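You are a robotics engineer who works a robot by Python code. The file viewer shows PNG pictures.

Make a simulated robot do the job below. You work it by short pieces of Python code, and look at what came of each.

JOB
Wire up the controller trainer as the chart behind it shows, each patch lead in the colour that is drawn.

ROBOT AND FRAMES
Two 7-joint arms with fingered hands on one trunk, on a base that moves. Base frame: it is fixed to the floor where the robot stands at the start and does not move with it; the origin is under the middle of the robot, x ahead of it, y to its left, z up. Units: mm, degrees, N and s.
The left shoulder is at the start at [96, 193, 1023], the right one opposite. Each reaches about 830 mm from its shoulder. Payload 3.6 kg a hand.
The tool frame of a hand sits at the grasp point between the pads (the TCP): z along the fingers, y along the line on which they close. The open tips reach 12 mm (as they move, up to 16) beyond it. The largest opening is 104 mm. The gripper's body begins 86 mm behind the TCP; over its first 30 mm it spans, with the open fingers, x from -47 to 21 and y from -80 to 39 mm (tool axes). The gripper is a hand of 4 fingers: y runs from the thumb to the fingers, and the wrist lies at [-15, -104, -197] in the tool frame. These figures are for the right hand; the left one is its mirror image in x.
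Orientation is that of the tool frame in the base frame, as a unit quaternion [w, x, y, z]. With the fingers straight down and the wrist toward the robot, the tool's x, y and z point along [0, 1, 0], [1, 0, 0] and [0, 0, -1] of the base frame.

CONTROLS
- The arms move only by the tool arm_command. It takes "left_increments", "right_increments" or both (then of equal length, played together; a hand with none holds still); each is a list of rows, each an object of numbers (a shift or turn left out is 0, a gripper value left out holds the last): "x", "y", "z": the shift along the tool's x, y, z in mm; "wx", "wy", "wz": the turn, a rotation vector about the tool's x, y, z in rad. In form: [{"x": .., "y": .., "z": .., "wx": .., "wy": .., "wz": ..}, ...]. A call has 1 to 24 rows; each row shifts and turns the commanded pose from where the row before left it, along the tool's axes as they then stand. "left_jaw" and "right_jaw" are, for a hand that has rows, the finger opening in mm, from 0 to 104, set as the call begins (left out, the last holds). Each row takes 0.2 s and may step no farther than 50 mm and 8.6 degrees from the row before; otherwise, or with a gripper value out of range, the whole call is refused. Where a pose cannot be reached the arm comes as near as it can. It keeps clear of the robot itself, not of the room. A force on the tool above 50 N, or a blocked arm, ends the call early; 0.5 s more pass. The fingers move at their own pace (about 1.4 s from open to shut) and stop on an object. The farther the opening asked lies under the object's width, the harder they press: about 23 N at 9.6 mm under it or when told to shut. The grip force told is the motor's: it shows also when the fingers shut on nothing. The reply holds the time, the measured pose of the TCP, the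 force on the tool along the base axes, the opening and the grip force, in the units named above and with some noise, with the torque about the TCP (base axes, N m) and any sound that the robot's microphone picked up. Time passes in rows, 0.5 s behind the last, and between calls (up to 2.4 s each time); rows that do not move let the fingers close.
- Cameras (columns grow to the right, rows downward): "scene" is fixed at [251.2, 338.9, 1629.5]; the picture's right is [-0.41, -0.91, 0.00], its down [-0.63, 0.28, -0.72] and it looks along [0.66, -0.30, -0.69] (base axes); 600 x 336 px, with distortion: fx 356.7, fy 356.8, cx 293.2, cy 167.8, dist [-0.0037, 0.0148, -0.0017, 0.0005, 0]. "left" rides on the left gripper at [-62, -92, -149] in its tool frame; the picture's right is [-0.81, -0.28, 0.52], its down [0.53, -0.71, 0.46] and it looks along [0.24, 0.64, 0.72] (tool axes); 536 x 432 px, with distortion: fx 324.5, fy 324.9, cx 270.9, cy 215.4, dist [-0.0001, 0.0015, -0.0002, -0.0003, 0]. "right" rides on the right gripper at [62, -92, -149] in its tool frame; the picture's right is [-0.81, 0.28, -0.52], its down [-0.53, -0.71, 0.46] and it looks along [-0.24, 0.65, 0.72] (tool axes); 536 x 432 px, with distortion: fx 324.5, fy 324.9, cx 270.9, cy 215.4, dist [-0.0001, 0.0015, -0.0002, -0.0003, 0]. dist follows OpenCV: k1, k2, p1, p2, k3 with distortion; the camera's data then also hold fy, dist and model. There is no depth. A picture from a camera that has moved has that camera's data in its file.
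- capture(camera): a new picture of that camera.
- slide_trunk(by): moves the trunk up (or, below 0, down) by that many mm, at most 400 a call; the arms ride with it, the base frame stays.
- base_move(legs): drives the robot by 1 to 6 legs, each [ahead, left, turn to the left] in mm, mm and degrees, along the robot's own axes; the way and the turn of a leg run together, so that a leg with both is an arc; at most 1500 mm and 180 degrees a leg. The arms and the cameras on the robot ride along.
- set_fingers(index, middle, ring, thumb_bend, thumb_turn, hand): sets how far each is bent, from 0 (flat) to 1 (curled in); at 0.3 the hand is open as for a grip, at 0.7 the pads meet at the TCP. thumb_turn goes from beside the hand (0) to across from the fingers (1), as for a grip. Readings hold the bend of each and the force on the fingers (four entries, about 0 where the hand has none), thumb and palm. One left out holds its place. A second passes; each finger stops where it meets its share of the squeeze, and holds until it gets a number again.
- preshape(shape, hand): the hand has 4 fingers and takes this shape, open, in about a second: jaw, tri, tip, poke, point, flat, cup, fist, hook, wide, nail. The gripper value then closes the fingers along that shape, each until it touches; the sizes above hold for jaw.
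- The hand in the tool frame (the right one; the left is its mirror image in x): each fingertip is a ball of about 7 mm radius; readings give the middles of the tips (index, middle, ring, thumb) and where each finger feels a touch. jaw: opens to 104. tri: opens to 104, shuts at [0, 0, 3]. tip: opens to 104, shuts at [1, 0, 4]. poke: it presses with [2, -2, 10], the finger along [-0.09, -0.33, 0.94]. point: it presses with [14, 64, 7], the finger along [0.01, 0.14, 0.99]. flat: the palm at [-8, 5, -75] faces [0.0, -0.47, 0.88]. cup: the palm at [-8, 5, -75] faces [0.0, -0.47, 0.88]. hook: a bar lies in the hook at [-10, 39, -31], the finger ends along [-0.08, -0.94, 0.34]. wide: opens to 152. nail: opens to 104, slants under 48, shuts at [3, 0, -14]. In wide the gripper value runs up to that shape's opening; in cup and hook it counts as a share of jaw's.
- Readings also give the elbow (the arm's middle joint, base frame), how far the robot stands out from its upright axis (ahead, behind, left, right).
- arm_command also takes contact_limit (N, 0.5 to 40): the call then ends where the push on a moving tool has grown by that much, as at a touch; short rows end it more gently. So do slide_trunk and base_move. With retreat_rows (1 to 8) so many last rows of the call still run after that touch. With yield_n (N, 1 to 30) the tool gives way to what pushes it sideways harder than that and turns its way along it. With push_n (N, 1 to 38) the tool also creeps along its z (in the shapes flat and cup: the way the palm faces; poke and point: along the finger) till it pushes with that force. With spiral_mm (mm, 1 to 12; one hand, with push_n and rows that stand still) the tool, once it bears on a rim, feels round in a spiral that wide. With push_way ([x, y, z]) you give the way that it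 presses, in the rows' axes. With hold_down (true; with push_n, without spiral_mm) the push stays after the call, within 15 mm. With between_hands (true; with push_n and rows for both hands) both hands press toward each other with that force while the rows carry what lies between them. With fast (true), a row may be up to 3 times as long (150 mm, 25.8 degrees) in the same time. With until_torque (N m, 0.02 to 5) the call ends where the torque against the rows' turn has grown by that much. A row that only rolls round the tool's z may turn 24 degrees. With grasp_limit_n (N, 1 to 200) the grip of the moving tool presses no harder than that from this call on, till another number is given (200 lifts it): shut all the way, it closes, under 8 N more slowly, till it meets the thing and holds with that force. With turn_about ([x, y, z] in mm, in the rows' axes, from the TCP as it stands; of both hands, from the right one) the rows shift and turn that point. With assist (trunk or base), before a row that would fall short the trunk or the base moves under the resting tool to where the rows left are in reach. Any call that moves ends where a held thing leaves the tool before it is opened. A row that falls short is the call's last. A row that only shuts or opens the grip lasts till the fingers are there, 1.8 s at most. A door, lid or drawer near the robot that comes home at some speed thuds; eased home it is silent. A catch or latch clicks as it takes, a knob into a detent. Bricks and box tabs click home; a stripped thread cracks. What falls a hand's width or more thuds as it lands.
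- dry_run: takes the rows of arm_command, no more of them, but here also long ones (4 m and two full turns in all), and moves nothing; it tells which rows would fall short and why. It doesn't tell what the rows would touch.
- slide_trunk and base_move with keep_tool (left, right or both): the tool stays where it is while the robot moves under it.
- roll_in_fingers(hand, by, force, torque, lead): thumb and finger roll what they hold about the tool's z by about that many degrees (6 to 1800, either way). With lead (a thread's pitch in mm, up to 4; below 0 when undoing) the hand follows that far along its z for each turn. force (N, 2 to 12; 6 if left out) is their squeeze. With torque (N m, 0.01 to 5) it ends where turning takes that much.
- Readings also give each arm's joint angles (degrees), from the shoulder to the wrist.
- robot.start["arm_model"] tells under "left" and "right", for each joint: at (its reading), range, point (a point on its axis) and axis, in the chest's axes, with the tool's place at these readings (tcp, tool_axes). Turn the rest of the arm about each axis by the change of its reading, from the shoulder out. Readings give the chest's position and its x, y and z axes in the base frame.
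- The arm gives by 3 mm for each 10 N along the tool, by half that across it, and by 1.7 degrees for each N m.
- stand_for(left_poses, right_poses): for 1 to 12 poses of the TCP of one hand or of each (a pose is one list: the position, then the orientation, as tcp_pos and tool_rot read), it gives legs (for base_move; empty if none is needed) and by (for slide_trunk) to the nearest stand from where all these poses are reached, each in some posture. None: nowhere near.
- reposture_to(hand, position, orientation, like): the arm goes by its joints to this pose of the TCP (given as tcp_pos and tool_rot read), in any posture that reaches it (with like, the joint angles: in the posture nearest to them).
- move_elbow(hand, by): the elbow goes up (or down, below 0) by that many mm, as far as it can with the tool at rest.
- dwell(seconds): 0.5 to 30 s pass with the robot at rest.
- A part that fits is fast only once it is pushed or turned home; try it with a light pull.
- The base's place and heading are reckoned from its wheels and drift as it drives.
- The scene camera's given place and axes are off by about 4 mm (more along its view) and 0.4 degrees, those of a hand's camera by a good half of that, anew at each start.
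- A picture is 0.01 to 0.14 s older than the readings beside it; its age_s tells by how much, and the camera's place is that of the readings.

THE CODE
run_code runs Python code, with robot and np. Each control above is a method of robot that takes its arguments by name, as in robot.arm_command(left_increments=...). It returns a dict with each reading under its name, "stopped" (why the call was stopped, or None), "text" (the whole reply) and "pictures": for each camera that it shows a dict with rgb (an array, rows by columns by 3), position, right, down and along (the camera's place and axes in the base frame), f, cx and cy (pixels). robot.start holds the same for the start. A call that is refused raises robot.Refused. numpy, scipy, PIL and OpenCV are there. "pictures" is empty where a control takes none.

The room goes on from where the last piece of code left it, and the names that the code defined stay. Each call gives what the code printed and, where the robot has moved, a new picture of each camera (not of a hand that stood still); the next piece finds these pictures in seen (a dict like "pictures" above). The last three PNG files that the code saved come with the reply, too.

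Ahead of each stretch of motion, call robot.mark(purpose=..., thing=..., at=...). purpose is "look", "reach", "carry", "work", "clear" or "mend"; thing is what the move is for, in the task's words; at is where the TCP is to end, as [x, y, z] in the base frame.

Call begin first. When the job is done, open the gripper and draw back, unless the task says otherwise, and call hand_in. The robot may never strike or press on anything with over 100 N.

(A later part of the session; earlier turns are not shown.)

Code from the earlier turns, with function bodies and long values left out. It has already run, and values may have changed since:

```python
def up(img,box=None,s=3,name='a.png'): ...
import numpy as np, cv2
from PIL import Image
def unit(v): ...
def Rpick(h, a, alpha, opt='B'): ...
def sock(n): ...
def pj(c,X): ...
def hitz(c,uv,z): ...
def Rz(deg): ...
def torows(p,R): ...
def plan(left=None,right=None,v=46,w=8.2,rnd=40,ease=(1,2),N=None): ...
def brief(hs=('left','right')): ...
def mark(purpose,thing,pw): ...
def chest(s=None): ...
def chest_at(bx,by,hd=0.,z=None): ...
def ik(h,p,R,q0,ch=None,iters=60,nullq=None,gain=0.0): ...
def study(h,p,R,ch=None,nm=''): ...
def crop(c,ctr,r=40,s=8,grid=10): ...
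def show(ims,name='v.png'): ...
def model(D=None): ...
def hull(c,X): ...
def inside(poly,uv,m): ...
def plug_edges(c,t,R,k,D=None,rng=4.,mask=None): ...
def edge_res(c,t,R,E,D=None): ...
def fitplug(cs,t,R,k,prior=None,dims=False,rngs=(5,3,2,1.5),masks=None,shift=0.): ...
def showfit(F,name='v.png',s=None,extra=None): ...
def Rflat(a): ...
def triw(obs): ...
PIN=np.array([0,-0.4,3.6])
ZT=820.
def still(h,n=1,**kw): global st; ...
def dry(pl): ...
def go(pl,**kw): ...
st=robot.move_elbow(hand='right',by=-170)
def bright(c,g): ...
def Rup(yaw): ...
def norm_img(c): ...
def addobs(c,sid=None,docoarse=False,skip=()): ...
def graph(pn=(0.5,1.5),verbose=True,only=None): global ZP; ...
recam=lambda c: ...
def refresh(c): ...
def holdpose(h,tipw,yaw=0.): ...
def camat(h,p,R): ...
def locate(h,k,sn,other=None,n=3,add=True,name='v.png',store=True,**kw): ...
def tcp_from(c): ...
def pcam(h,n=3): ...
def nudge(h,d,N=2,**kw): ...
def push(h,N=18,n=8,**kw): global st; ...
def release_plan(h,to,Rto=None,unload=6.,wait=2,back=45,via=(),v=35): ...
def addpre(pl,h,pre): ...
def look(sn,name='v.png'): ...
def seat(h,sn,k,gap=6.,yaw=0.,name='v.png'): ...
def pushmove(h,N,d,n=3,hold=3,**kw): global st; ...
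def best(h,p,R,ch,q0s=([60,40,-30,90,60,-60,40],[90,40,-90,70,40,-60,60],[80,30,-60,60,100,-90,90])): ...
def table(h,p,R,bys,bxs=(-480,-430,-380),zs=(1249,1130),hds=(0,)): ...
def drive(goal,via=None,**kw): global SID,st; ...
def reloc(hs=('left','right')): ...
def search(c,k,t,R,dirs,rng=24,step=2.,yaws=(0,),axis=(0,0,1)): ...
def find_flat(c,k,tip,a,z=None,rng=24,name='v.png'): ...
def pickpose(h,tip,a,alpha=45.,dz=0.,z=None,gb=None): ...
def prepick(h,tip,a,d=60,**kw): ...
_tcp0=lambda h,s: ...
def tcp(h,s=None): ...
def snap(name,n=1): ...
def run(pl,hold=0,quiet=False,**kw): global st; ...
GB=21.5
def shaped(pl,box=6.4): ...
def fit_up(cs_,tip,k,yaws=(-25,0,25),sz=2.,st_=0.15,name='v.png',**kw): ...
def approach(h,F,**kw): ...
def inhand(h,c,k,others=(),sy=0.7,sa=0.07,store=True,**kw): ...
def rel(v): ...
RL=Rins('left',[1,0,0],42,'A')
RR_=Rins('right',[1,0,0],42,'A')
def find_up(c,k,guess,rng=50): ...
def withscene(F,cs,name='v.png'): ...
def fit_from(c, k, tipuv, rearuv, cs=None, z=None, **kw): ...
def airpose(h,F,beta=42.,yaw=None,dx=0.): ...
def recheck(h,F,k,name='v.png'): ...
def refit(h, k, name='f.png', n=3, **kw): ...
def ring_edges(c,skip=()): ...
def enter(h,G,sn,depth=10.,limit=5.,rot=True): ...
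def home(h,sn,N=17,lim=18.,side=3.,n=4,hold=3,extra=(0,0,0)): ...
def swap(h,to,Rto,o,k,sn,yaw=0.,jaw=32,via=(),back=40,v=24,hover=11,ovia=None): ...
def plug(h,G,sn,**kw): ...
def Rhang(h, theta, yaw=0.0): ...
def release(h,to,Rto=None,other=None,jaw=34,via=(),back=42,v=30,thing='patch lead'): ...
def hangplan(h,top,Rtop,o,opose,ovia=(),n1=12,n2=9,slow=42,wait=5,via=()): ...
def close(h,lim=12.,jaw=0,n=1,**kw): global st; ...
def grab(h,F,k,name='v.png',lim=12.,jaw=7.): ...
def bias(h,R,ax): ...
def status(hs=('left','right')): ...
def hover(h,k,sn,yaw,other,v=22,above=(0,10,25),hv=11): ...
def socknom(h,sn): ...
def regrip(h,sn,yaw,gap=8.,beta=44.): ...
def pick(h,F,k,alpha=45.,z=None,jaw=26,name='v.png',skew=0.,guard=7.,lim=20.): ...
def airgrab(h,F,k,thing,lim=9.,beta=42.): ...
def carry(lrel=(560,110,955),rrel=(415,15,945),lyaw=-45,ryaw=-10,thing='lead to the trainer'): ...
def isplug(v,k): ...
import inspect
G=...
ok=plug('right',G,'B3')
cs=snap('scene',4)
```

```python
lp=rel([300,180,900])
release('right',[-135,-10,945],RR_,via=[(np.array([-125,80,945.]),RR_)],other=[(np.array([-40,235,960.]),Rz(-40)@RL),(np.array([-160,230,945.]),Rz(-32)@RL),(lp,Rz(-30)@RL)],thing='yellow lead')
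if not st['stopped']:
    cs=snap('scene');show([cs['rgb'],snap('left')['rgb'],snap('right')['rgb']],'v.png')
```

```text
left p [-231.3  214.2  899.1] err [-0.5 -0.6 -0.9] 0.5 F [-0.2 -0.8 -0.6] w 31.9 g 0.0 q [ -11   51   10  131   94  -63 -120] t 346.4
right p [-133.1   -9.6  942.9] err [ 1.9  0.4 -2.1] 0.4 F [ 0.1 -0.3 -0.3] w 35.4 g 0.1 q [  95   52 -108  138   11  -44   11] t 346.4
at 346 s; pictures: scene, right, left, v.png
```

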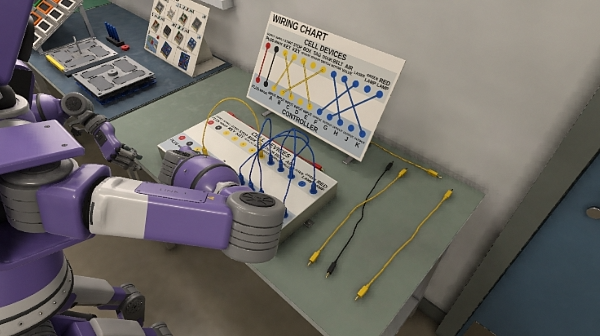

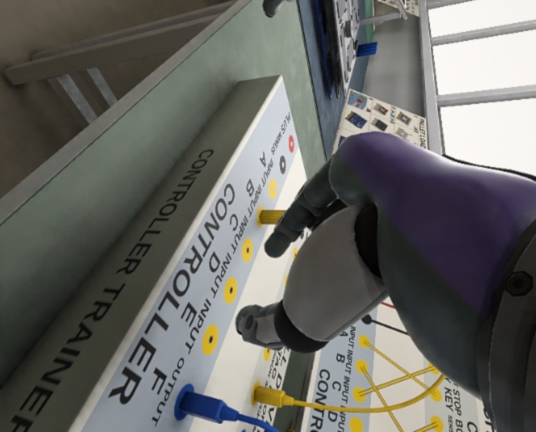

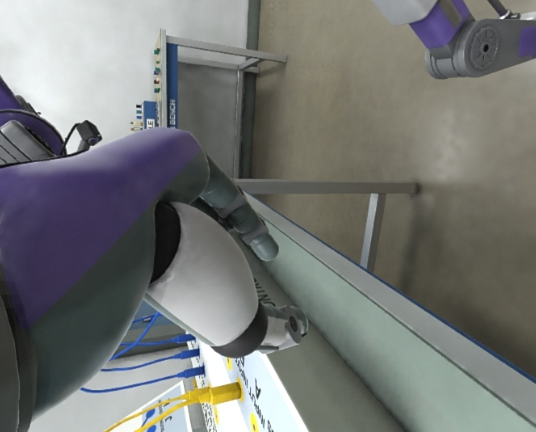

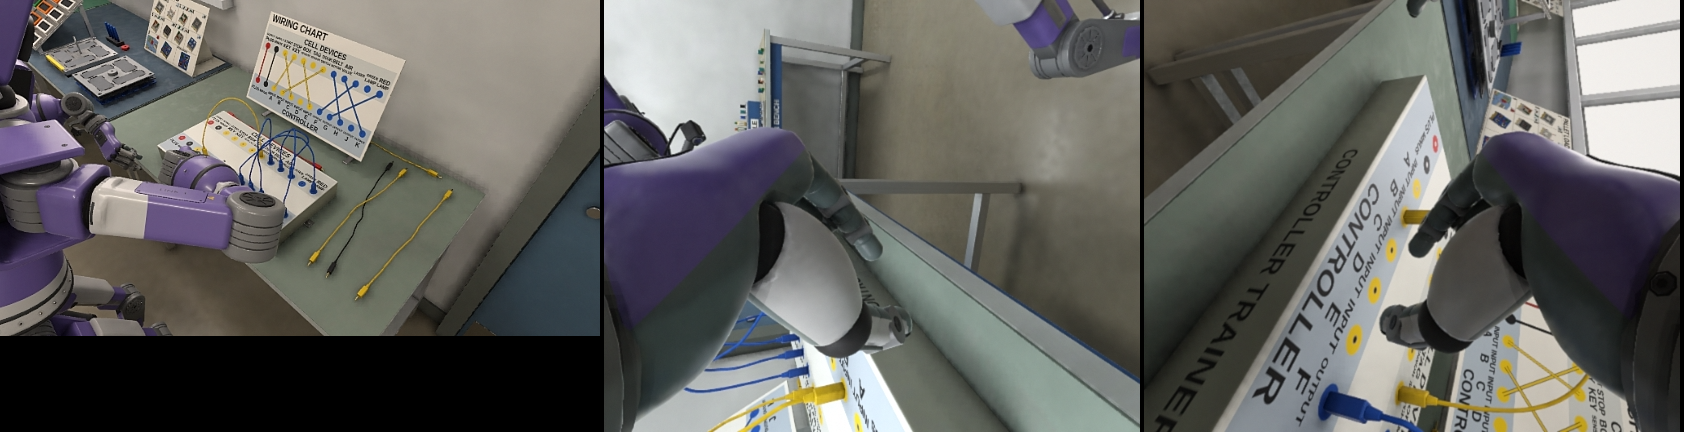

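```python
cs=snap('scene',4)
for uv in[(290+92/5-0.4,120+730/5-0.4),(290+145/5-0.4,120+655/5-0.4),(290+330/5-0.4,120+902/5-0.4),(290+388/5-0.4,120+825/5-0.4),(290+184/5-0.4,120+792/5-0.4)]: print(hitz(cs,np.array(uv),ZT+5.5).round(1))
p,R=pickpose('right',[-105,-369,825],[-1,0,0],47)
bys=(-300,-330,-360,-390)
table('right',p,R,bys,bxs=(-490,-465,-440),zs=(1249,))
print('hang');table('right',np.array([-112,-380,1254.]),Rpick('right',[-1,0,0],46,'A'),bys,bxs=(-490,-465,-440),zs=(1249,))
print('left');table('left',np.array([-88,-350,870.]),RL,bys,bxs=(-490,-465,-440),zs=(1249,))
print('left');table('left',np.array([-30,-380,862.]),RL,bys,bxs=(-490,-465,-440),zs=(1249,))
```

```text
[-105.4 -372.6  825.5]
[ -52.6 -363.1  825.5]
[ -96.5 -515.8  825.5]
[ -44.9 -512.9  825.5]
[ -99.9 -429.   825.5]
0 1249 -490   9(j4  11 j6 -103)         -                  -                  -         
0 1249 -465  19(j4  41 j6  -95)  20(j4  40 j6  -94)  21(j4  37 j6  -93)  22(j4  33 j6  -92)
0 1249 -440  23(j4  54 j6  -91)  24(j4  53 j6  -90)  25(j4  51 j6  -89)  26(j4  48 j6  -88)
hang
0 1249 -490   8(j4  78 j6 -106)  10(j4  78 j6 -104)  12(j4  77 j6 -102)  13(j4  75 j6 -101)
0 1249 -465  11(j4  86 j6 -103)  13(j4  86 j6 -101)  14(j4  85 j6 -100)  16(j4  83 j6  -98)
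0 1249 -440  13(j4  93 j6 -101)  15(j4  93 j6  -99)  17(j4  92 j6  -97)  18(j4  90 j6  -96)
left
0 1249 -490  22(j4 121 j6  -53)  20(j4 123 j6  -50)  18(j4 125 j6  -47)  16(j4 127 j6  -43)
0 1249 -465  18(j4 125 j6  -55)  16(j4 127 j6  -52)  14(j4 129 j6  -48)  12(j4 131 j6  -44)
0 1249 -440  15(j4 128 j6  -57)  12(j4 131 j6  -54)  10(j4 133 j6  -50)   9(j4 134 j6  -45)
left
0 1249 -490  36(j4 107 j6  -48)  33(j4 110 j6  -46)  31(j4 112 j6  -44)  29(j4 114 j6  -42)
0 1249 -465  32(j4 111 j6  -51)  29(j4 114 j6  -49)  26(j4 117 j6  -46)  24(j4 119 j6  -44)
0 1249 -440  28(j4 115 j6  -53)  25(j4 118 j6  -51)  22(j4 121 j6  -48)  20(j4 123 j6  -45)
at 346 s; pictures: none, as the robot has not moved
```

```python
tg=prepick('right',[-105,-372,825.5],[-1,0,0],d=42,alpha=47)
mark('reach','yellow patch lead',tg[0])
drive([-460,-348,0],via=[[-531,-270,0]]);reloc()
print(tcp('left')[0].round(1),tcp('right')[0].round(1))
```

```text
drive None [-451.2 -363.8    0.1] t 351.0 []
no rings
left None
right (10, array([-1.6,  4.6,  1. , -0.3, -2.5,  4.6]), np.float64(0.37))
{10: array([1029.01,  130.67,  -71.12])} chi [2.4]
base [-453.  -360.     0.4]
[-157.5 -171.6  900.2] [ -60.  -396.7  943.9]
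at 351 s; pictures: scene, right, left
```

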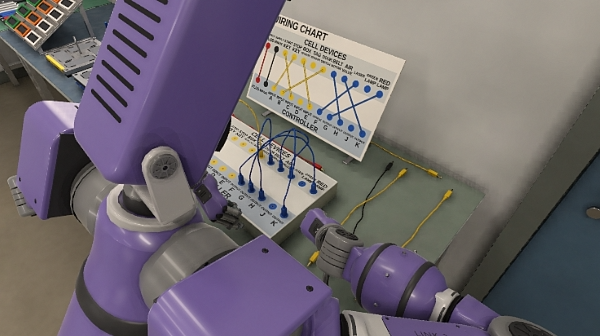

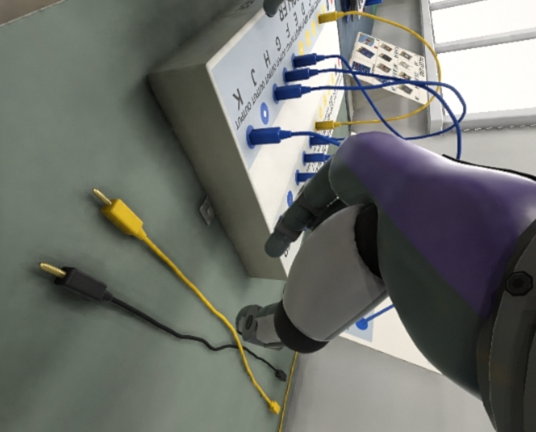

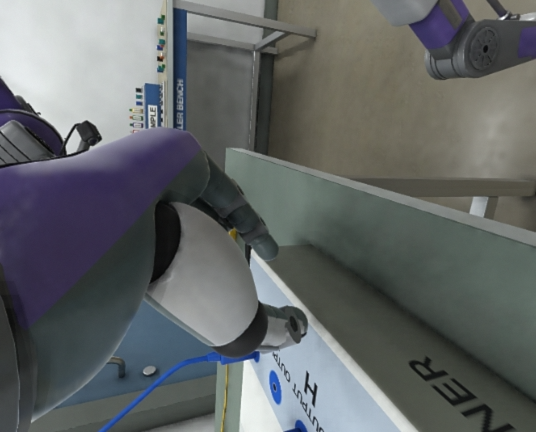

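```python
cr=norm_img(snap('right',4));cl=norm_img(snap('left',4))
def overlay(c,name,s=2,lines=(),pts=()):
    im=cv2.resize(c['rgb'].astype('u1'),None,fx=s,fy=s,interpolation=cv2.INTER_CUBIC)
    def P(X):
        X=np.array(X,float);ok=(X-c['pos'])@c['R'][:,2]>20 if c['R'].shape==(3,3) else None
        return (pj(c,X)+0.5)*s-0.5,ok
    L=[[(-139,-272,880),(139,-272,880)],[(-139,-272,880),(-139,272,880)],[(139,-272,880),(139,272,880)],[(-139,272,880),(139,272,880)],[(-139,-272,820),(139,-272,820)],[(-139,-272,820),(-139,272,820)],[(-202,-585,820),(-202,585,820)],[(-202,-585,820),(445,-585,820)],[(445,-585,820),(445,585,820)]]+list(lines)
    for a,b in L:
        X=np.linspace(a,b,60);uv,ok=P(X)
        for u,o in zip(uv,ok):
            if o and abs(u).max()<5000: cv2.circle(im,(int(round(u[0])),int(round(u[1]))),1,(255,0,255),-1)
    X=np.array([sock(r+str(i)) for r in'TB' for i in range(12)]+[list(p) for p in pts]);uv,ok=P(X)
    for u,o in zip(uv,ok):
        if o and abs(u).max()<5000: cv2.drawMarker(im,(int(round(u[0])),int(round(u[1]))),(0,255,0),cv2.MARKER_CROSS,7,1)
    Image.fromarray(im).save(name)
print(cr.keys())
overlay(cr,'a.png');overlay(cl,'b.png')
K='y';F=find_flat(cr,'y',[-105,-372],[-0.985,-0.17,0],rng=20)
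```

```text
dict_keys(['position', 'right', 'down', 'along', 'f', 'cx', 'cy', 'fy', 'dist', 'model', 'age_s', 'rgb', 'pos', 'R', 'name', 'p'])
score 0.99 tip [-108.  -370.9  825.8] dir -172.5 [90] [91]
at 351 s; pictures: a.png, b.png, v.png
```

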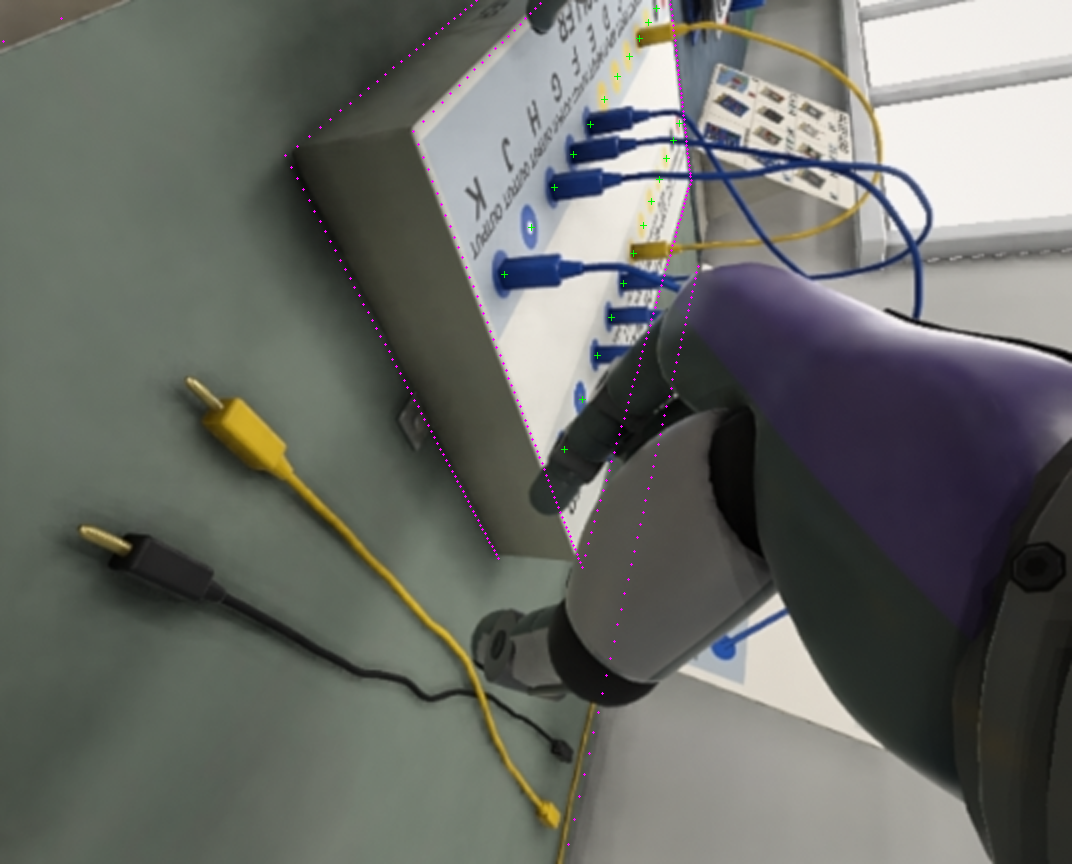

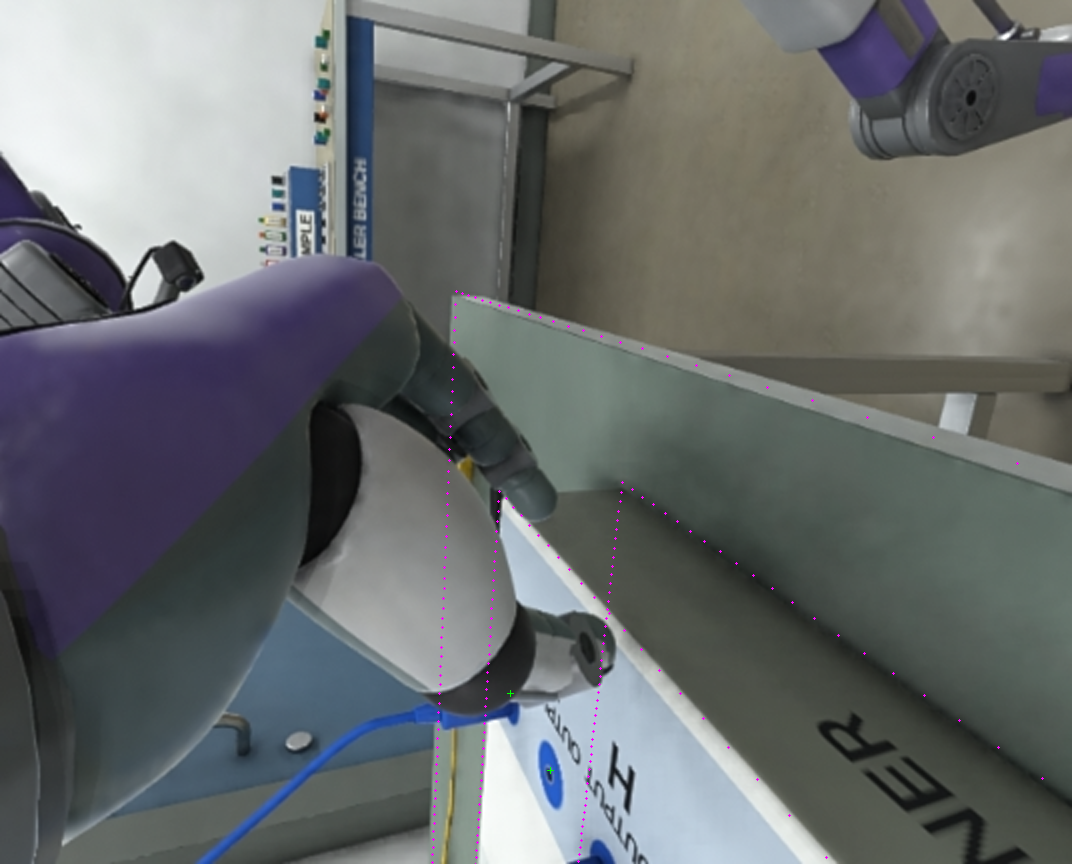

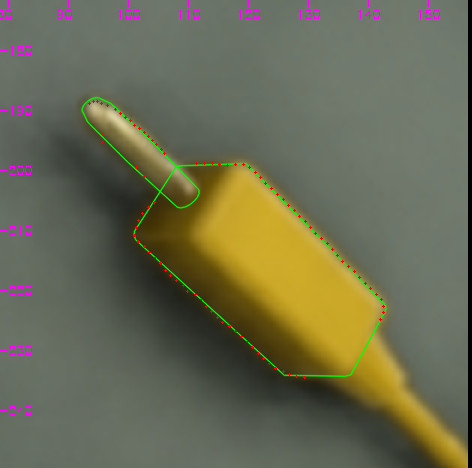

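```python
a=F['R'][:,2];tg=prepick('right',F['tip'],a,d=42,alpha=47);print(tg[0].round(1))
pk=pickpose('right',F['tip'],a,47);mark('reach','yellow patch lead',pk[0])
pl=plan(right=[(tg[0]+[10,-5,60],Rhang('right',35,yaw=4)),tg],v=30,ease=(1,3))
go(pl,right_jaw=26,hold=1)
c=norm_img(snap('right',3));F2=find_flat(c,'y',F['tip'],a,rng=8)
```

```text
[ -50.  -383.9  864.7]
right p [ -50.1 -383.7  865.9] err [-0.1  0.2  1.2] 0.4 F [ 0.1 -0.7  0. ] w 24.8 g 0.0 q [  88   10 -100   38  138  -91  -62] t 354.1
score 0.99 tip [-109.7 -371.4  825.7] dir -173.0 [74] [87]
at 354 s; pictures: scene, right, v.png
```

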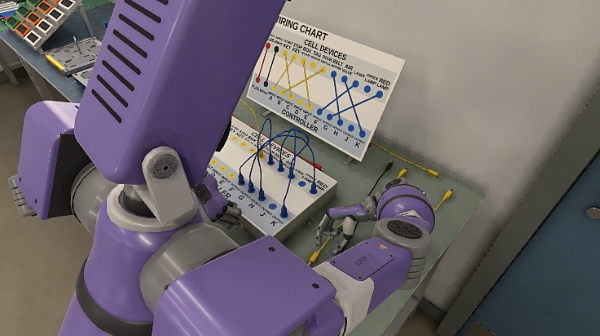

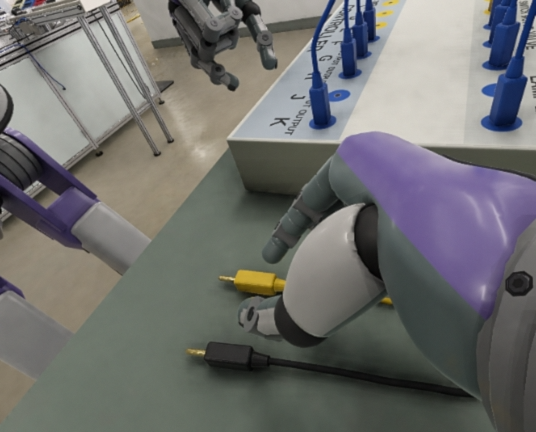

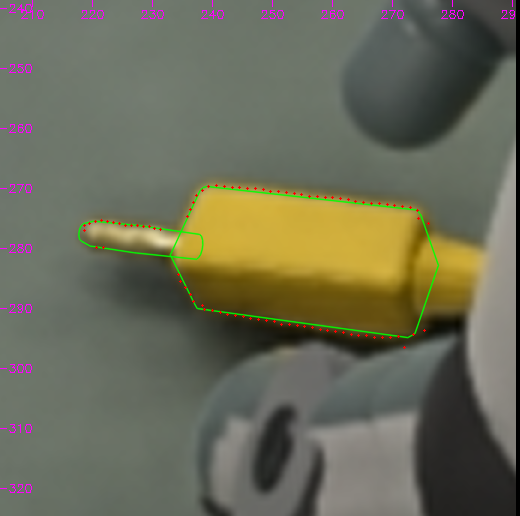

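```python
G=pick('right',F2,'y',alpha=47,jaw=26);status(['right'])
```

```text
right p [ -69.4 -364.4  838.1] err [-0.1  1.6 -0.4] 0.4 F [-0.6  0.4  0.4] w 24.8 g 0.1 q [ 84   9 -99  40 136 -87 -61] t 355.0
STOPPED stopped in row 5 (right hand): the force on the tool changed by as much as was asked; the 
right p [ -69.8 -365.   832.6] err [-0.5  1.   4.1] 0.4 F [-0.3  0.1  1.4] w 25.2 g 0.1 q [ 84   8 -99  37 136 -88 -62] t 356.6
touch [None, None, None, array([ -72.5, -388.5,  820.2])] tips [array([ -75.2, -345.9,  830.3]), array([ -69.4, -386.3,  830.3])]
close None w 9.7 g 0.0 tips [1.1, 12.0, 3.6] [1.4, -15.3, 2.3] [0.65, 0.93, 0.95, 0.66, 1.0] [0.3, 0.1, 0.0, 0.0, 0.8, 0.0] t 357.3
right tip in hand [22.1 -0.5 32.2] beta 40.1 skew 1.4 (tips 3.0) roll 6.6 pinch in plug [ -2.8  -0.7 -19.2] [74] [78] tipW [-107.  -370.6  826.5] axis [-0.99 -0.1 ]
right w 9.7 g 0.0 [1.1, 12.0, 3.6] [1.4, -15.3, 2.3] touch [None, [-3.5, -13.4, 8.9]]
at 357 s; pictures: scene, right, v.png
```

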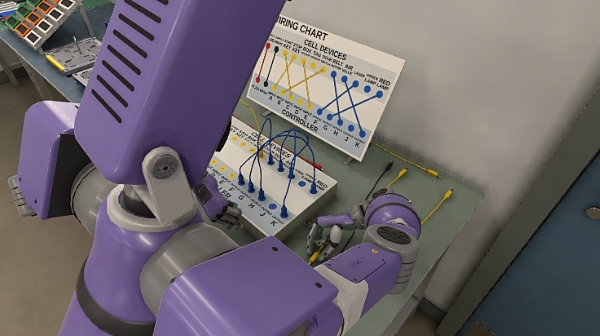

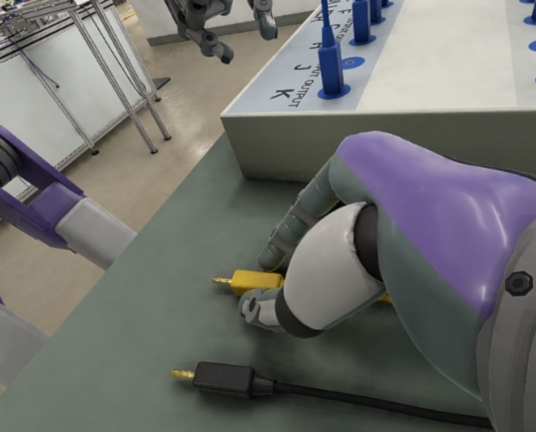

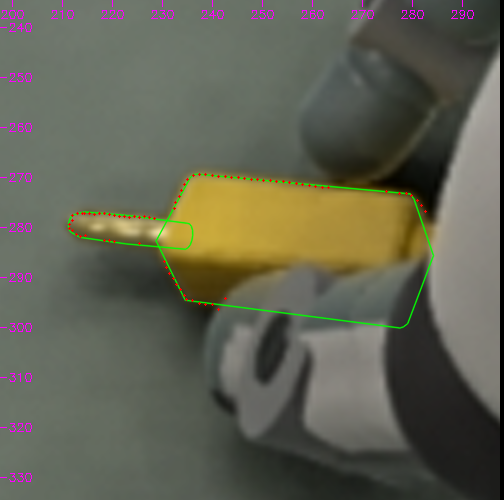

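```python
r=robot.capture(camera='right');print(r['text'][:1200])
```

```text
taken
at 357 s; pictures: none, as the robot has not moved
```

```python
print([k for k in r.keys()])
close('right',20);status(['right'])
c=norm_img(snap('right',3));G=inhand('right',c,'y',sa=0.15);showfit(G,'v.png')
```

```text
['stopped', 'text', 'taken', 'pictures']
close None w 6.1 g 8.9 tips [2.0, 10.1, 4.6] [-0.1, -12.0, 2.5] [0.67, 0.95, 0.97, 0.67, 1.0] [10.3, 0.0, 0.0, 0.0, 10.9, 0.0] t 358.0
right w 6.1 g 8.9 [2.0, 10.1, 4.6] [-0.1, -12.0, 2.5] touch [[1.8, 5.3, 3.6], [1.1, -7.5, 3.4]]
right tip in hand [22.7 -2.  30.6] beta 40.9 skew -2.5 (tips 5.1) roll 3.1 pinch in plug [ -1.2  -0.5 -18.1] [68] [79] tipW [-106.4 -371.8  828.2] axis [-0.98 -0.17]
at 358 s; pictures: scene, v.png
```

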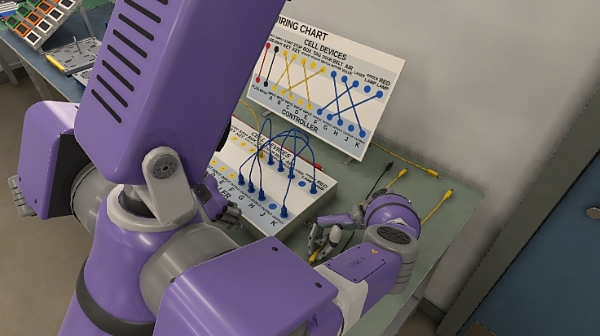

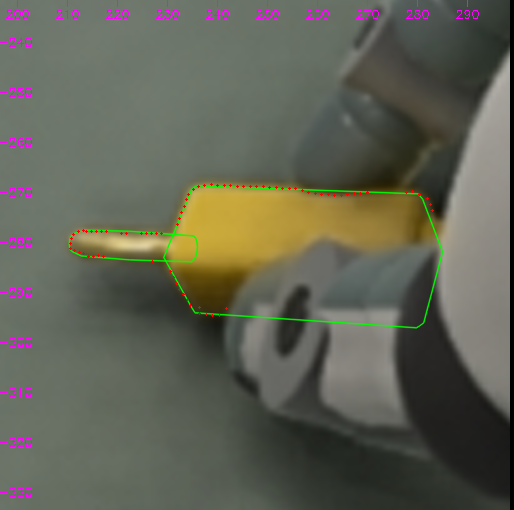

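```python
top=np.array([-112,-388,1254.]);mark('carry','yellow patch lead',top)
pl=hangplan('right',top,Rpick('right',[-1,0,0],46,'A'),'left',(np.array([-88,-350,872.]),RL),ovia=[(np.array([-160,-310,900.]),Rz(-12)@RL)],n1=13)
go(pl,left_jaw=48);status()
cl=norm_img(snap('left',3));cs=snap('scene',2)
```

```text
max row cost 0.84
left p [ -87.1 -349.7  872.7] err [0.9 0.3 0.7] 0.2 F [-0.4  0.4  0. ] w 46.3 g 0.1 q [  8  12 -25 131  23 -63 -75] t 363.1
right p [-110.1 -389.  1253.1] err [ 1.9 -1.  -0.9] 0.4 F [0.7 1.7 0. ] w 8.3 g 9.1 q [116  34 -73  88 149 -91  -7] t 363.1
left w 46.3 g 0.1 [-0.3, 30.3, 4.0] [-0.2, -31.4, 3.4] touch None
right w 8.3 g 9.1 [0.3, 10.3, 4.5] [1.0, -11.8, 2.7] touch [[1.0, 5.5, 3.9], [0.6, -7.2, 2.8]]
at 365 s; pictures: scene, right, left
```

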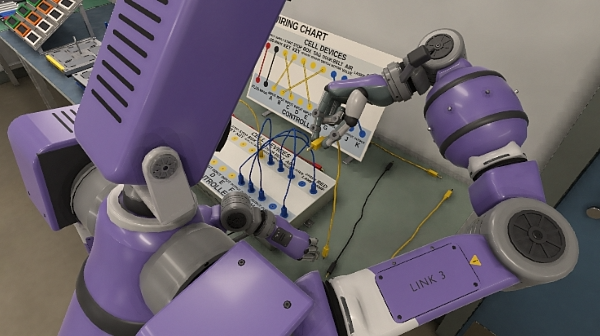

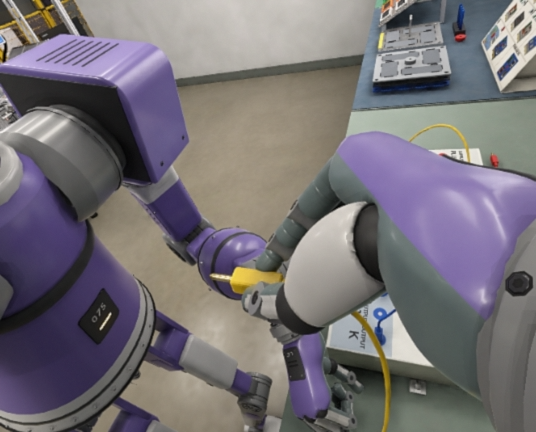

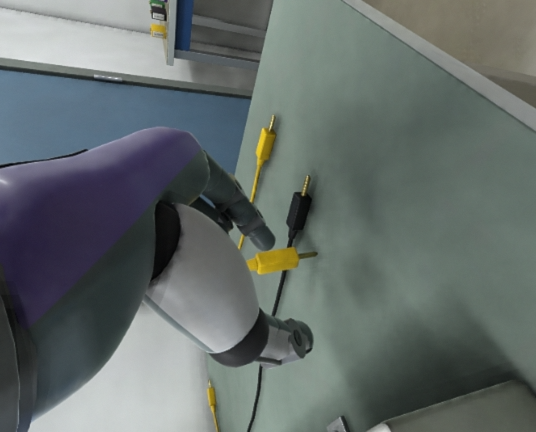

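```python
F=fit_from(cl,'y',np.array([317.,253.6]),np.array([258.,264.]),cs=cs)
overlay(cl,'b.png')
CL_Y3=cl
im,f=crop(cl,(212,395),r=36,s=10);Image.fromarray(im).save('c.png')
```

```text
tip [ -67.4 -380.4  820.6] axis [-0.25  0.06] yaw -11 [69] [90] 49.3
tip [ -67.2 -380.5  820.5] axis [-0.24  0.06] yaw -9 [69] [86] 45.0
tip [ -63.1 -383.2  819.9] axis [-0.07 -0.05] yaw 30 [60] [85] 40.8
at 365 s; pictures: v.png, b.png, c.png
```

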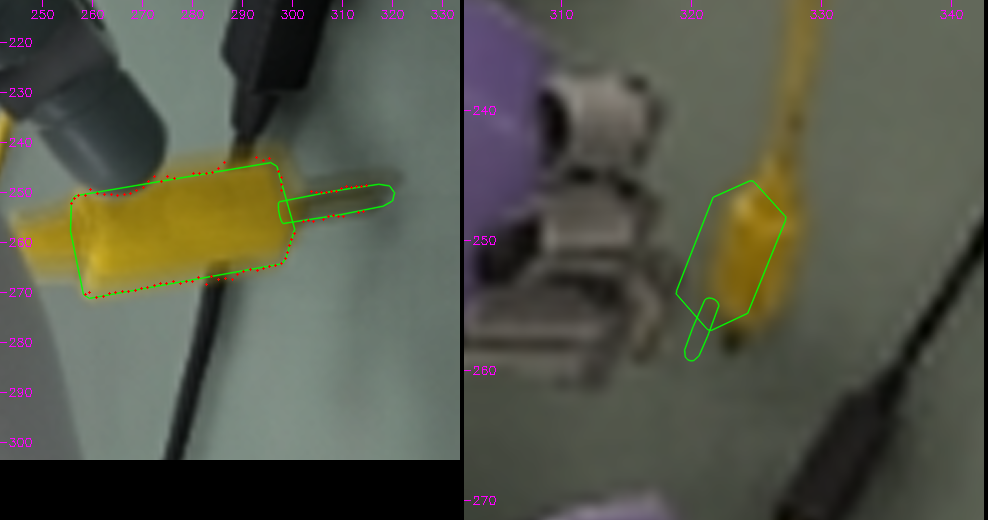

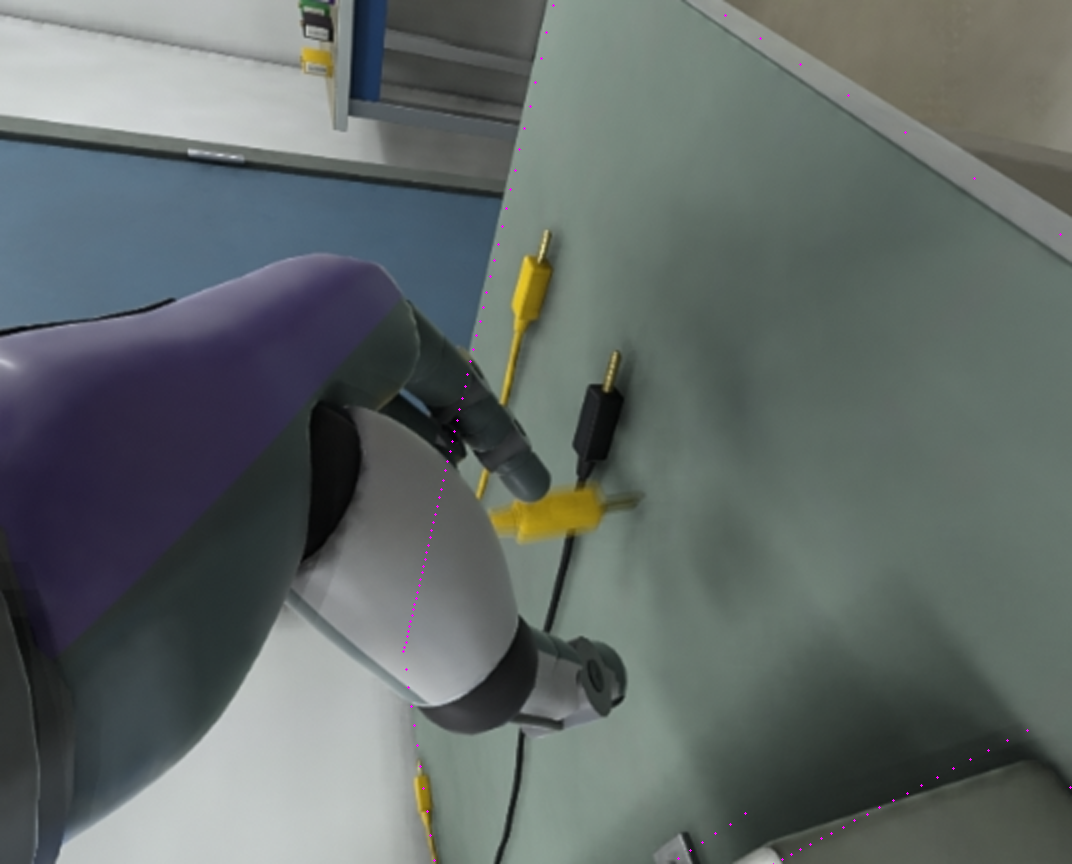

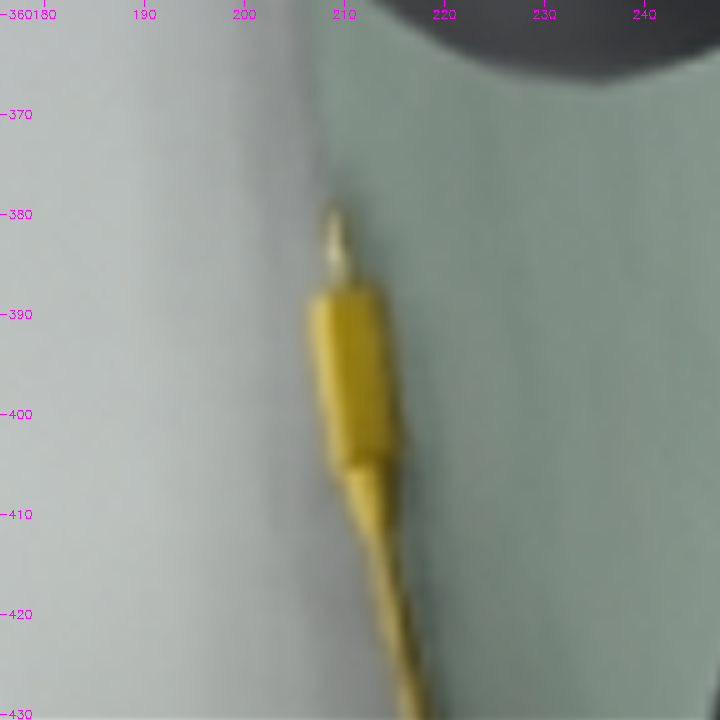

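```python
ims=[];CS=[]
for i in range(4):
    c=snap('left',1);s=snap('scene',1);CS.append((c,s));print(c['age_s'],s['age_s'])
    ims.append(np.vstack([crop(c,(295,256),r=36,s=5)[0],crop(s,(324,250),r=18,s=10)[0]]))
show(ims,'v.png')
```

```text
0.122 0.12
0.122 0.12
0.122 0.12
0.122 0.12
at 365 s; pictures: v.png
```

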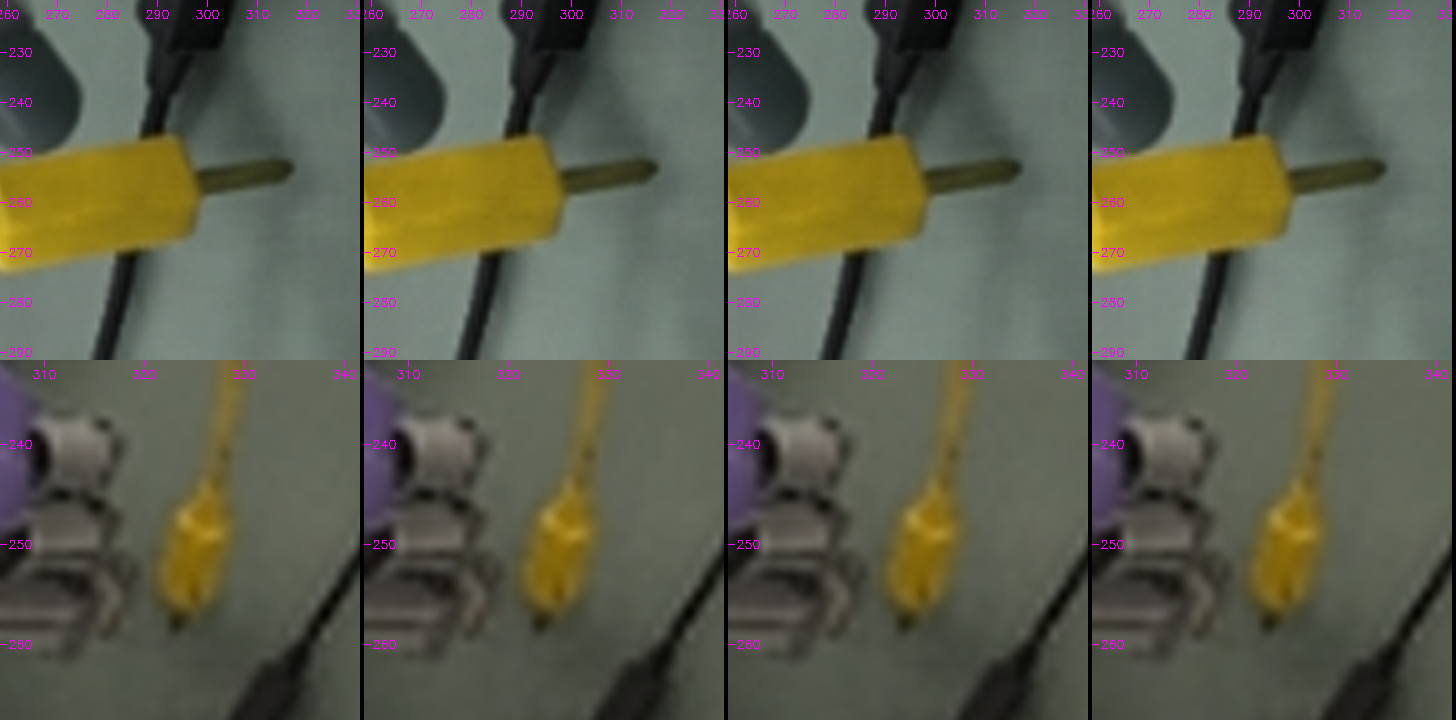

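```python
cl=norm_img(snap('left',3));cs=snap('scene',3)
print(triw([(cl,np.array([317.,253.3])),(cs,np.array([323.1,258.4]))]))
for z in(ZT+0.3,ZT+3,ZT+6):
    F=fit_from(cl,'y',np.array([317.,253.3]),np.array([256.,263.]),z=z);print(pj(cs,F['tip']).round(1))
F=fit_from(cl,'y',np.array([317.,253.3]),np.array([256.,263.]),cs=cs)
# scene-camera check on a known point
print(pj(cs,np.array([-101.,-427,825.5])),hitz(cl,np.array([308.3,175.5]),825.5))
```

```text
(array([ -58.66, -384.3 ,  818.13]), [0.1, 0.1])
tip [ -62.  -382.   820.4] axis [-0.12 -0.02] yaw -2 [100] [107] 66.5
tip [ -61.9 -382.   820.4] axis [-0.12 -0.02] yaw -1 [98] [106] 66.6
tip [ -61.4 -382.4  820.1] axis [-0.13 -0.01] yaw 4 [103] [107] 65.1
[321.7 258.2]
tip [ -63.3 -381.   821.5] axis [-0.09 -0.04] yaw -5 [100] [106] 65.0
tip [ -63.3 -381.   821.6] axis [-0.08 -0.04] yaw -5 [99] [106] 64.9
tip [ -64.9 -379.8  822.6] axis [-0.11 -0.02] yaw 28 [97] [106] 64.9
[321.1 258. ]
tip [ -68.9 -376.9  825.4] axis [-0.08 -0.05] yaw -13 [93] [107] 67.5
tip [ -65.7 -379.2  823.8] axis [-0.03 -0.08] yaw -9 [93] [107] 62.4
tip [ -68.4 -377.2  825.5] axis [-0.06 -0.05] yaw 35 [91] [103] 63.0
[318.5 257.6]
tip [ -62.  -382.   820.4] axis [-0.12 -0.02] yaw -2 [100] [107] 66.5
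tip [ -61.9 -382.   820.4] axis [-0.12 -0.02] yaw -1 [98] [106] 66.6
tip [ -61.4 -382.4  820.1] axis [-0.13 -0.01] yaw 4 [103] [107] 65.1
[325.49 277.79] [-100.05 -423.01  825.5 ]
at 365 s; pictures: v.png
```

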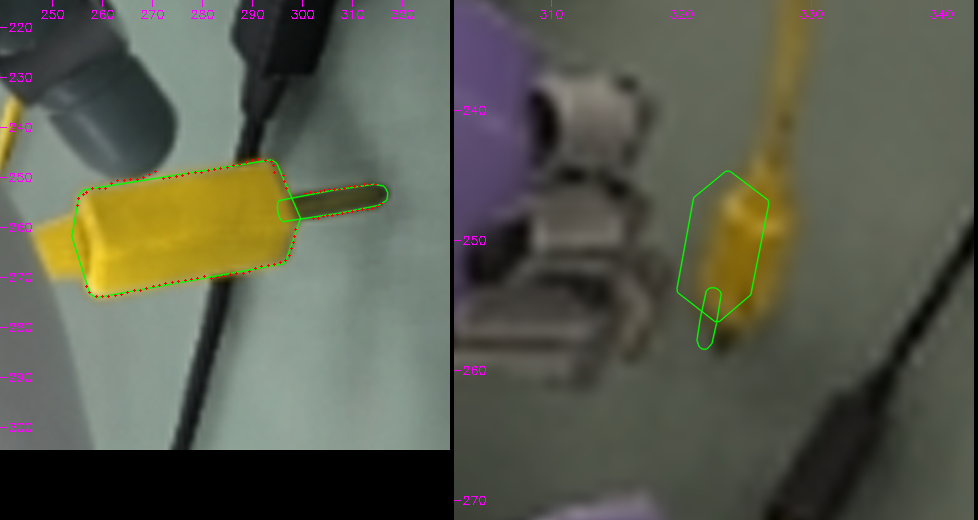

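```python
G=airgrab('left',F,'y','yellow patch lead');status()
```

```text
left p [ -60.2 -382.7  862. ] err [ 0.  -2.   0.8] 0.2 F [-0.4 -0.9  1.1] w 42.6 g 0.0 q [ 20  12 -31 122  26 -67 -66] t 366.2
tip [ -63.1 -381.1  820.6] axis [-0.22  0.06] yaw -4 [86, 95] [90, 106] want-have [ 3. -2. -3.]
off [2.4 0.8 2.5]
now off [ 0.1 -0.6  0.1]
close None w 6.5 g 8.8 tips [-0.8, 9.6, 3.4] [0.7, -10.7, 3.0] [0.66, 0.96, 0.98, 0.67, 1.0] [8.6, 0.0, 0.0, 0.0, 8.6, 0.1] t 369.6
left tip in hand [-21.5  -1.1  33.4] beta 42.3 skew -1.3 (tips 2.4) roll 1.4 pinch in plug [ -4.5  -0.2 -20.1] [80] [91] tipW [ -56.1 -381.8  821.1] axis [-0.13  0.  ]
left w 6.5 g 8.8 [-0.8, 9.6, 3.4] [0.7, -10.7, 3.0] touch [[-1.6, 5.6, 3.6], [-0.7, -5.7, 2.6]]
right w 7.8 g 9.1 [0.9, 9.2, 4.0] [1.1, -13.5, 2.5] touch [[0.7, 4.9, 3.3], [1.1, -7.0, 2.9]]
at 371 s; pictures: scene, left, r.png, v.png
```

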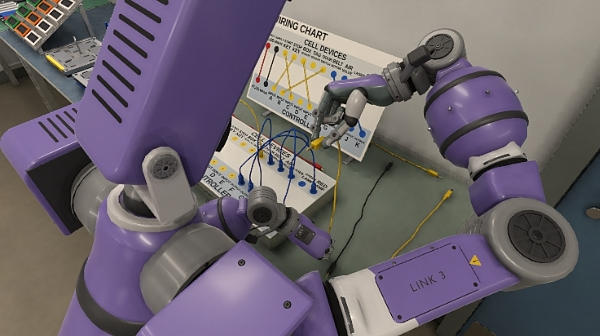

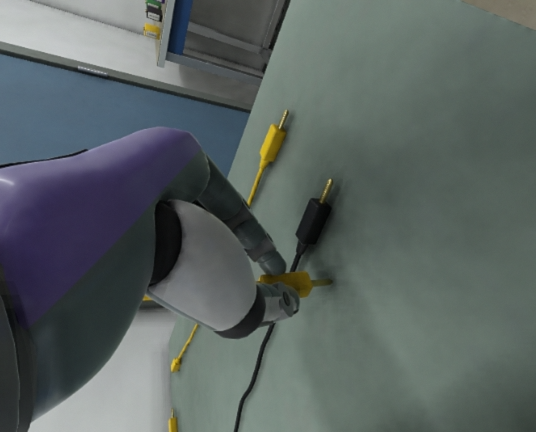

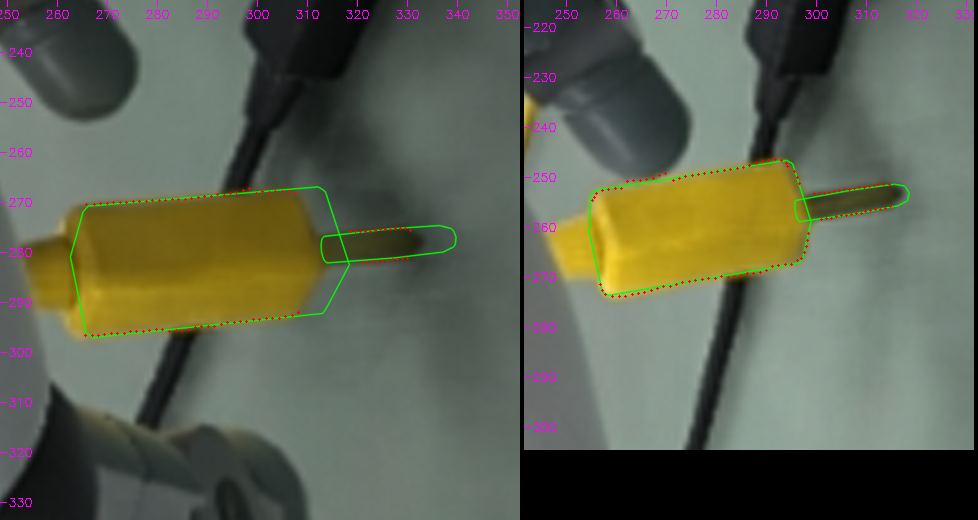

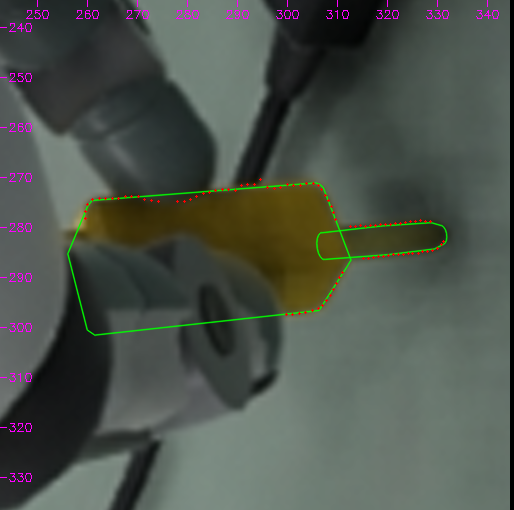

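```python
cr=norm_img(snap('right',4));cl=norm_img(snap('left',4))
G=inhand('left',cl,'y');showfit(G,'g.png')
p,R=tcp('left');tips=[p+R@np.array(st['left_fingertips'][i]) for i in(0,3)]
uv=pj(cr,p);print(uv)
im,f=crop(cr,uv,r=28,s=14)
for X,col in[(tips[0],(255,0,0)),(tips[1],(0,0,255)),(G['tip'],(0,255,0)),(G['t'],(0,255,255)),(G['t']-29*G['R'][:,2],(255,255,255))]:
    q=f(pj(cr,X));cv2.drawMarker(im,(int(q[0]),int(q[1])),col,cv2.MARKER_CROSS,9,1)
Image.fromarray(im).save('v.png');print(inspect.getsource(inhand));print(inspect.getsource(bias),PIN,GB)
```

```text
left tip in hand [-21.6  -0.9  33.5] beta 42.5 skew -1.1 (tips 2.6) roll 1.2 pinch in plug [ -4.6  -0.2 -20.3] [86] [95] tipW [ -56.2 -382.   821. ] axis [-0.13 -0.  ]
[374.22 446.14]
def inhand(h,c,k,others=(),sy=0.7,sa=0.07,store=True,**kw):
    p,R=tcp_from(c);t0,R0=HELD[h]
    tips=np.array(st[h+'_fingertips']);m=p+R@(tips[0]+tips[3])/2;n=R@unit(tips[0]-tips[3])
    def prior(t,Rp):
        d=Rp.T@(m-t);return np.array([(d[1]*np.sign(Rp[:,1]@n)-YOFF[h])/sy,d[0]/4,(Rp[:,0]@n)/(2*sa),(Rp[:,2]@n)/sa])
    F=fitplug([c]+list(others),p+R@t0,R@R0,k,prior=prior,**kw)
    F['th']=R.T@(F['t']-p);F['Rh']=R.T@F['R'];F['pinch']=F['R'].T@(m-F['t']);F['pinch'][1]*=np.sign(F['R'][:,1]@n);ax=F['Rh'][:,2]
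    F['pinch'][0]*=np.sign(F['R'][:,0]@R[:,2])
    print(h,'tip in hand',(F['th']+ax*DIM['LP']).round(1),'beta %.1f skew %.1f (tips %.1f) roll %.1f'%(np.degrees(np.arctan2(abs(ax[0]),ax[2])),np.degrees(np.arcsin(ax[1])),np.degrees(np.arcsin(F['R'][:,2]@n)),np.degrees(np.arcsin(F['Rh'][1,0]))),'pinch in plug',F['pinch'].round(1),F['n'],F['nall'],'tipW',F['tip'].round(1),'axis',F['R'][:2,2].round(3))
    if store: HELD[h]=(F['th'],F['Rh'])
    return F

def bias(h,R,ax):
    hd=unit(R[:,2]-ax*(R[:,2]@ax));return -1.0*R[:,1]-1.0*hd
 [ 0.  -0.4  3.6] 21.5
at 371 s; pictures: g.png, v.png
```

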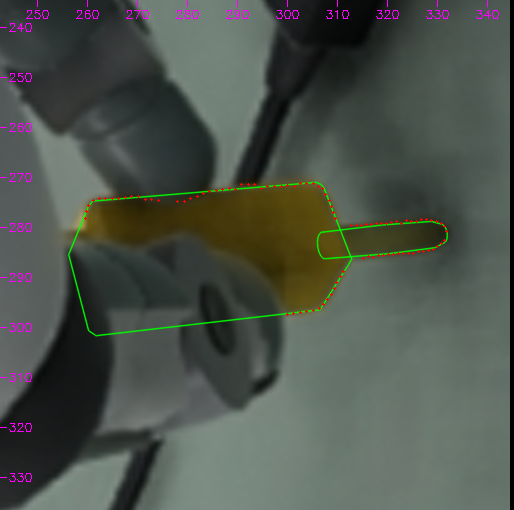

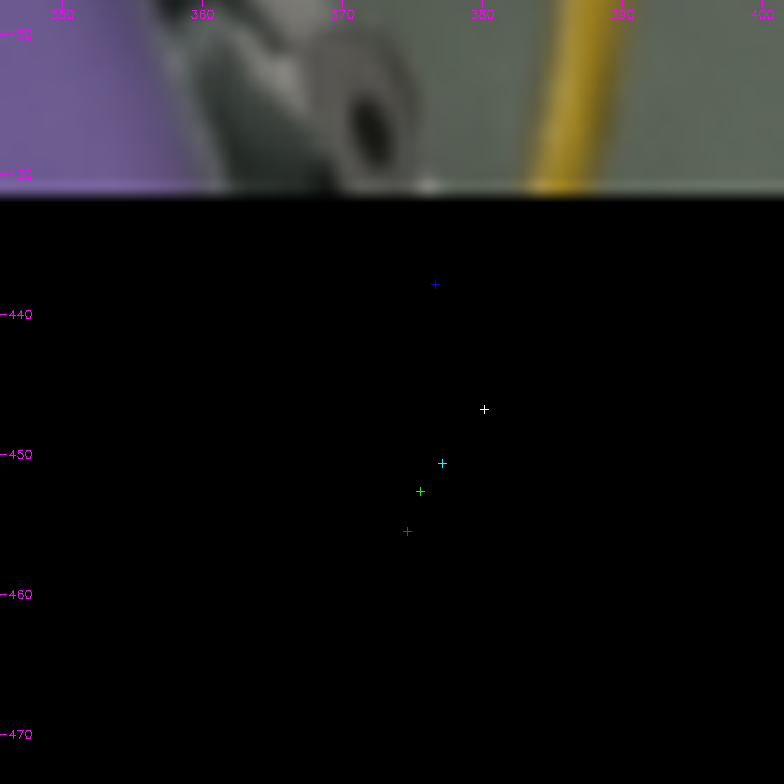

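```python
p,R=tcp('left');pr,Rr=tcp('right');ax=G['R'][:,2];hd=unit(R[:,2]-ax*(R[:,2]@ax))
mark('mend','yellow patch lead',p+3.3*hd)
pl=plan(left=[(p+3.3*hd,R)],right=[(pr-[0,0,2.5],Rr)],N=2,ease=(0,0))
pl['left']=[dict(x=0.)]*2+pl['left'];pl['right']=pl['right']+[dict(x=0.)]*2;pl['N']=4
run(pl,left_jaw=21);status()
G0=G
```

```text
left p [ -55.1 -385.2  858.9] err [-0.6 -3.1 -1.5] 0.1 F [-0.7  0.1 -0.2] w 18.5 g 0.1 q [ 21  12 -31 121  26 -66 -66] t 371.8
right p [-110.5 -388.9 1250.6] err [ 0.7  1.2 -0.5] 0.2 F [-0.9 -0.3 -0.2] w 7.8 g 9.1 q [116  34 -73  89 149 -91  -7] t 371.8
left w 18.5 g 0.1 [-0.6, 17.2, 4.7] [-0.2, -17.5, 3.7] touch None
right w 7.8 g 9.1 [0.9, 9.2, 4.0] [1.1, -13.5, 2.5] touch [[1.1, 4.8, 3.9], [1.6, -7.4, 3.6]]
at 372 s; pictures: scene, left
```

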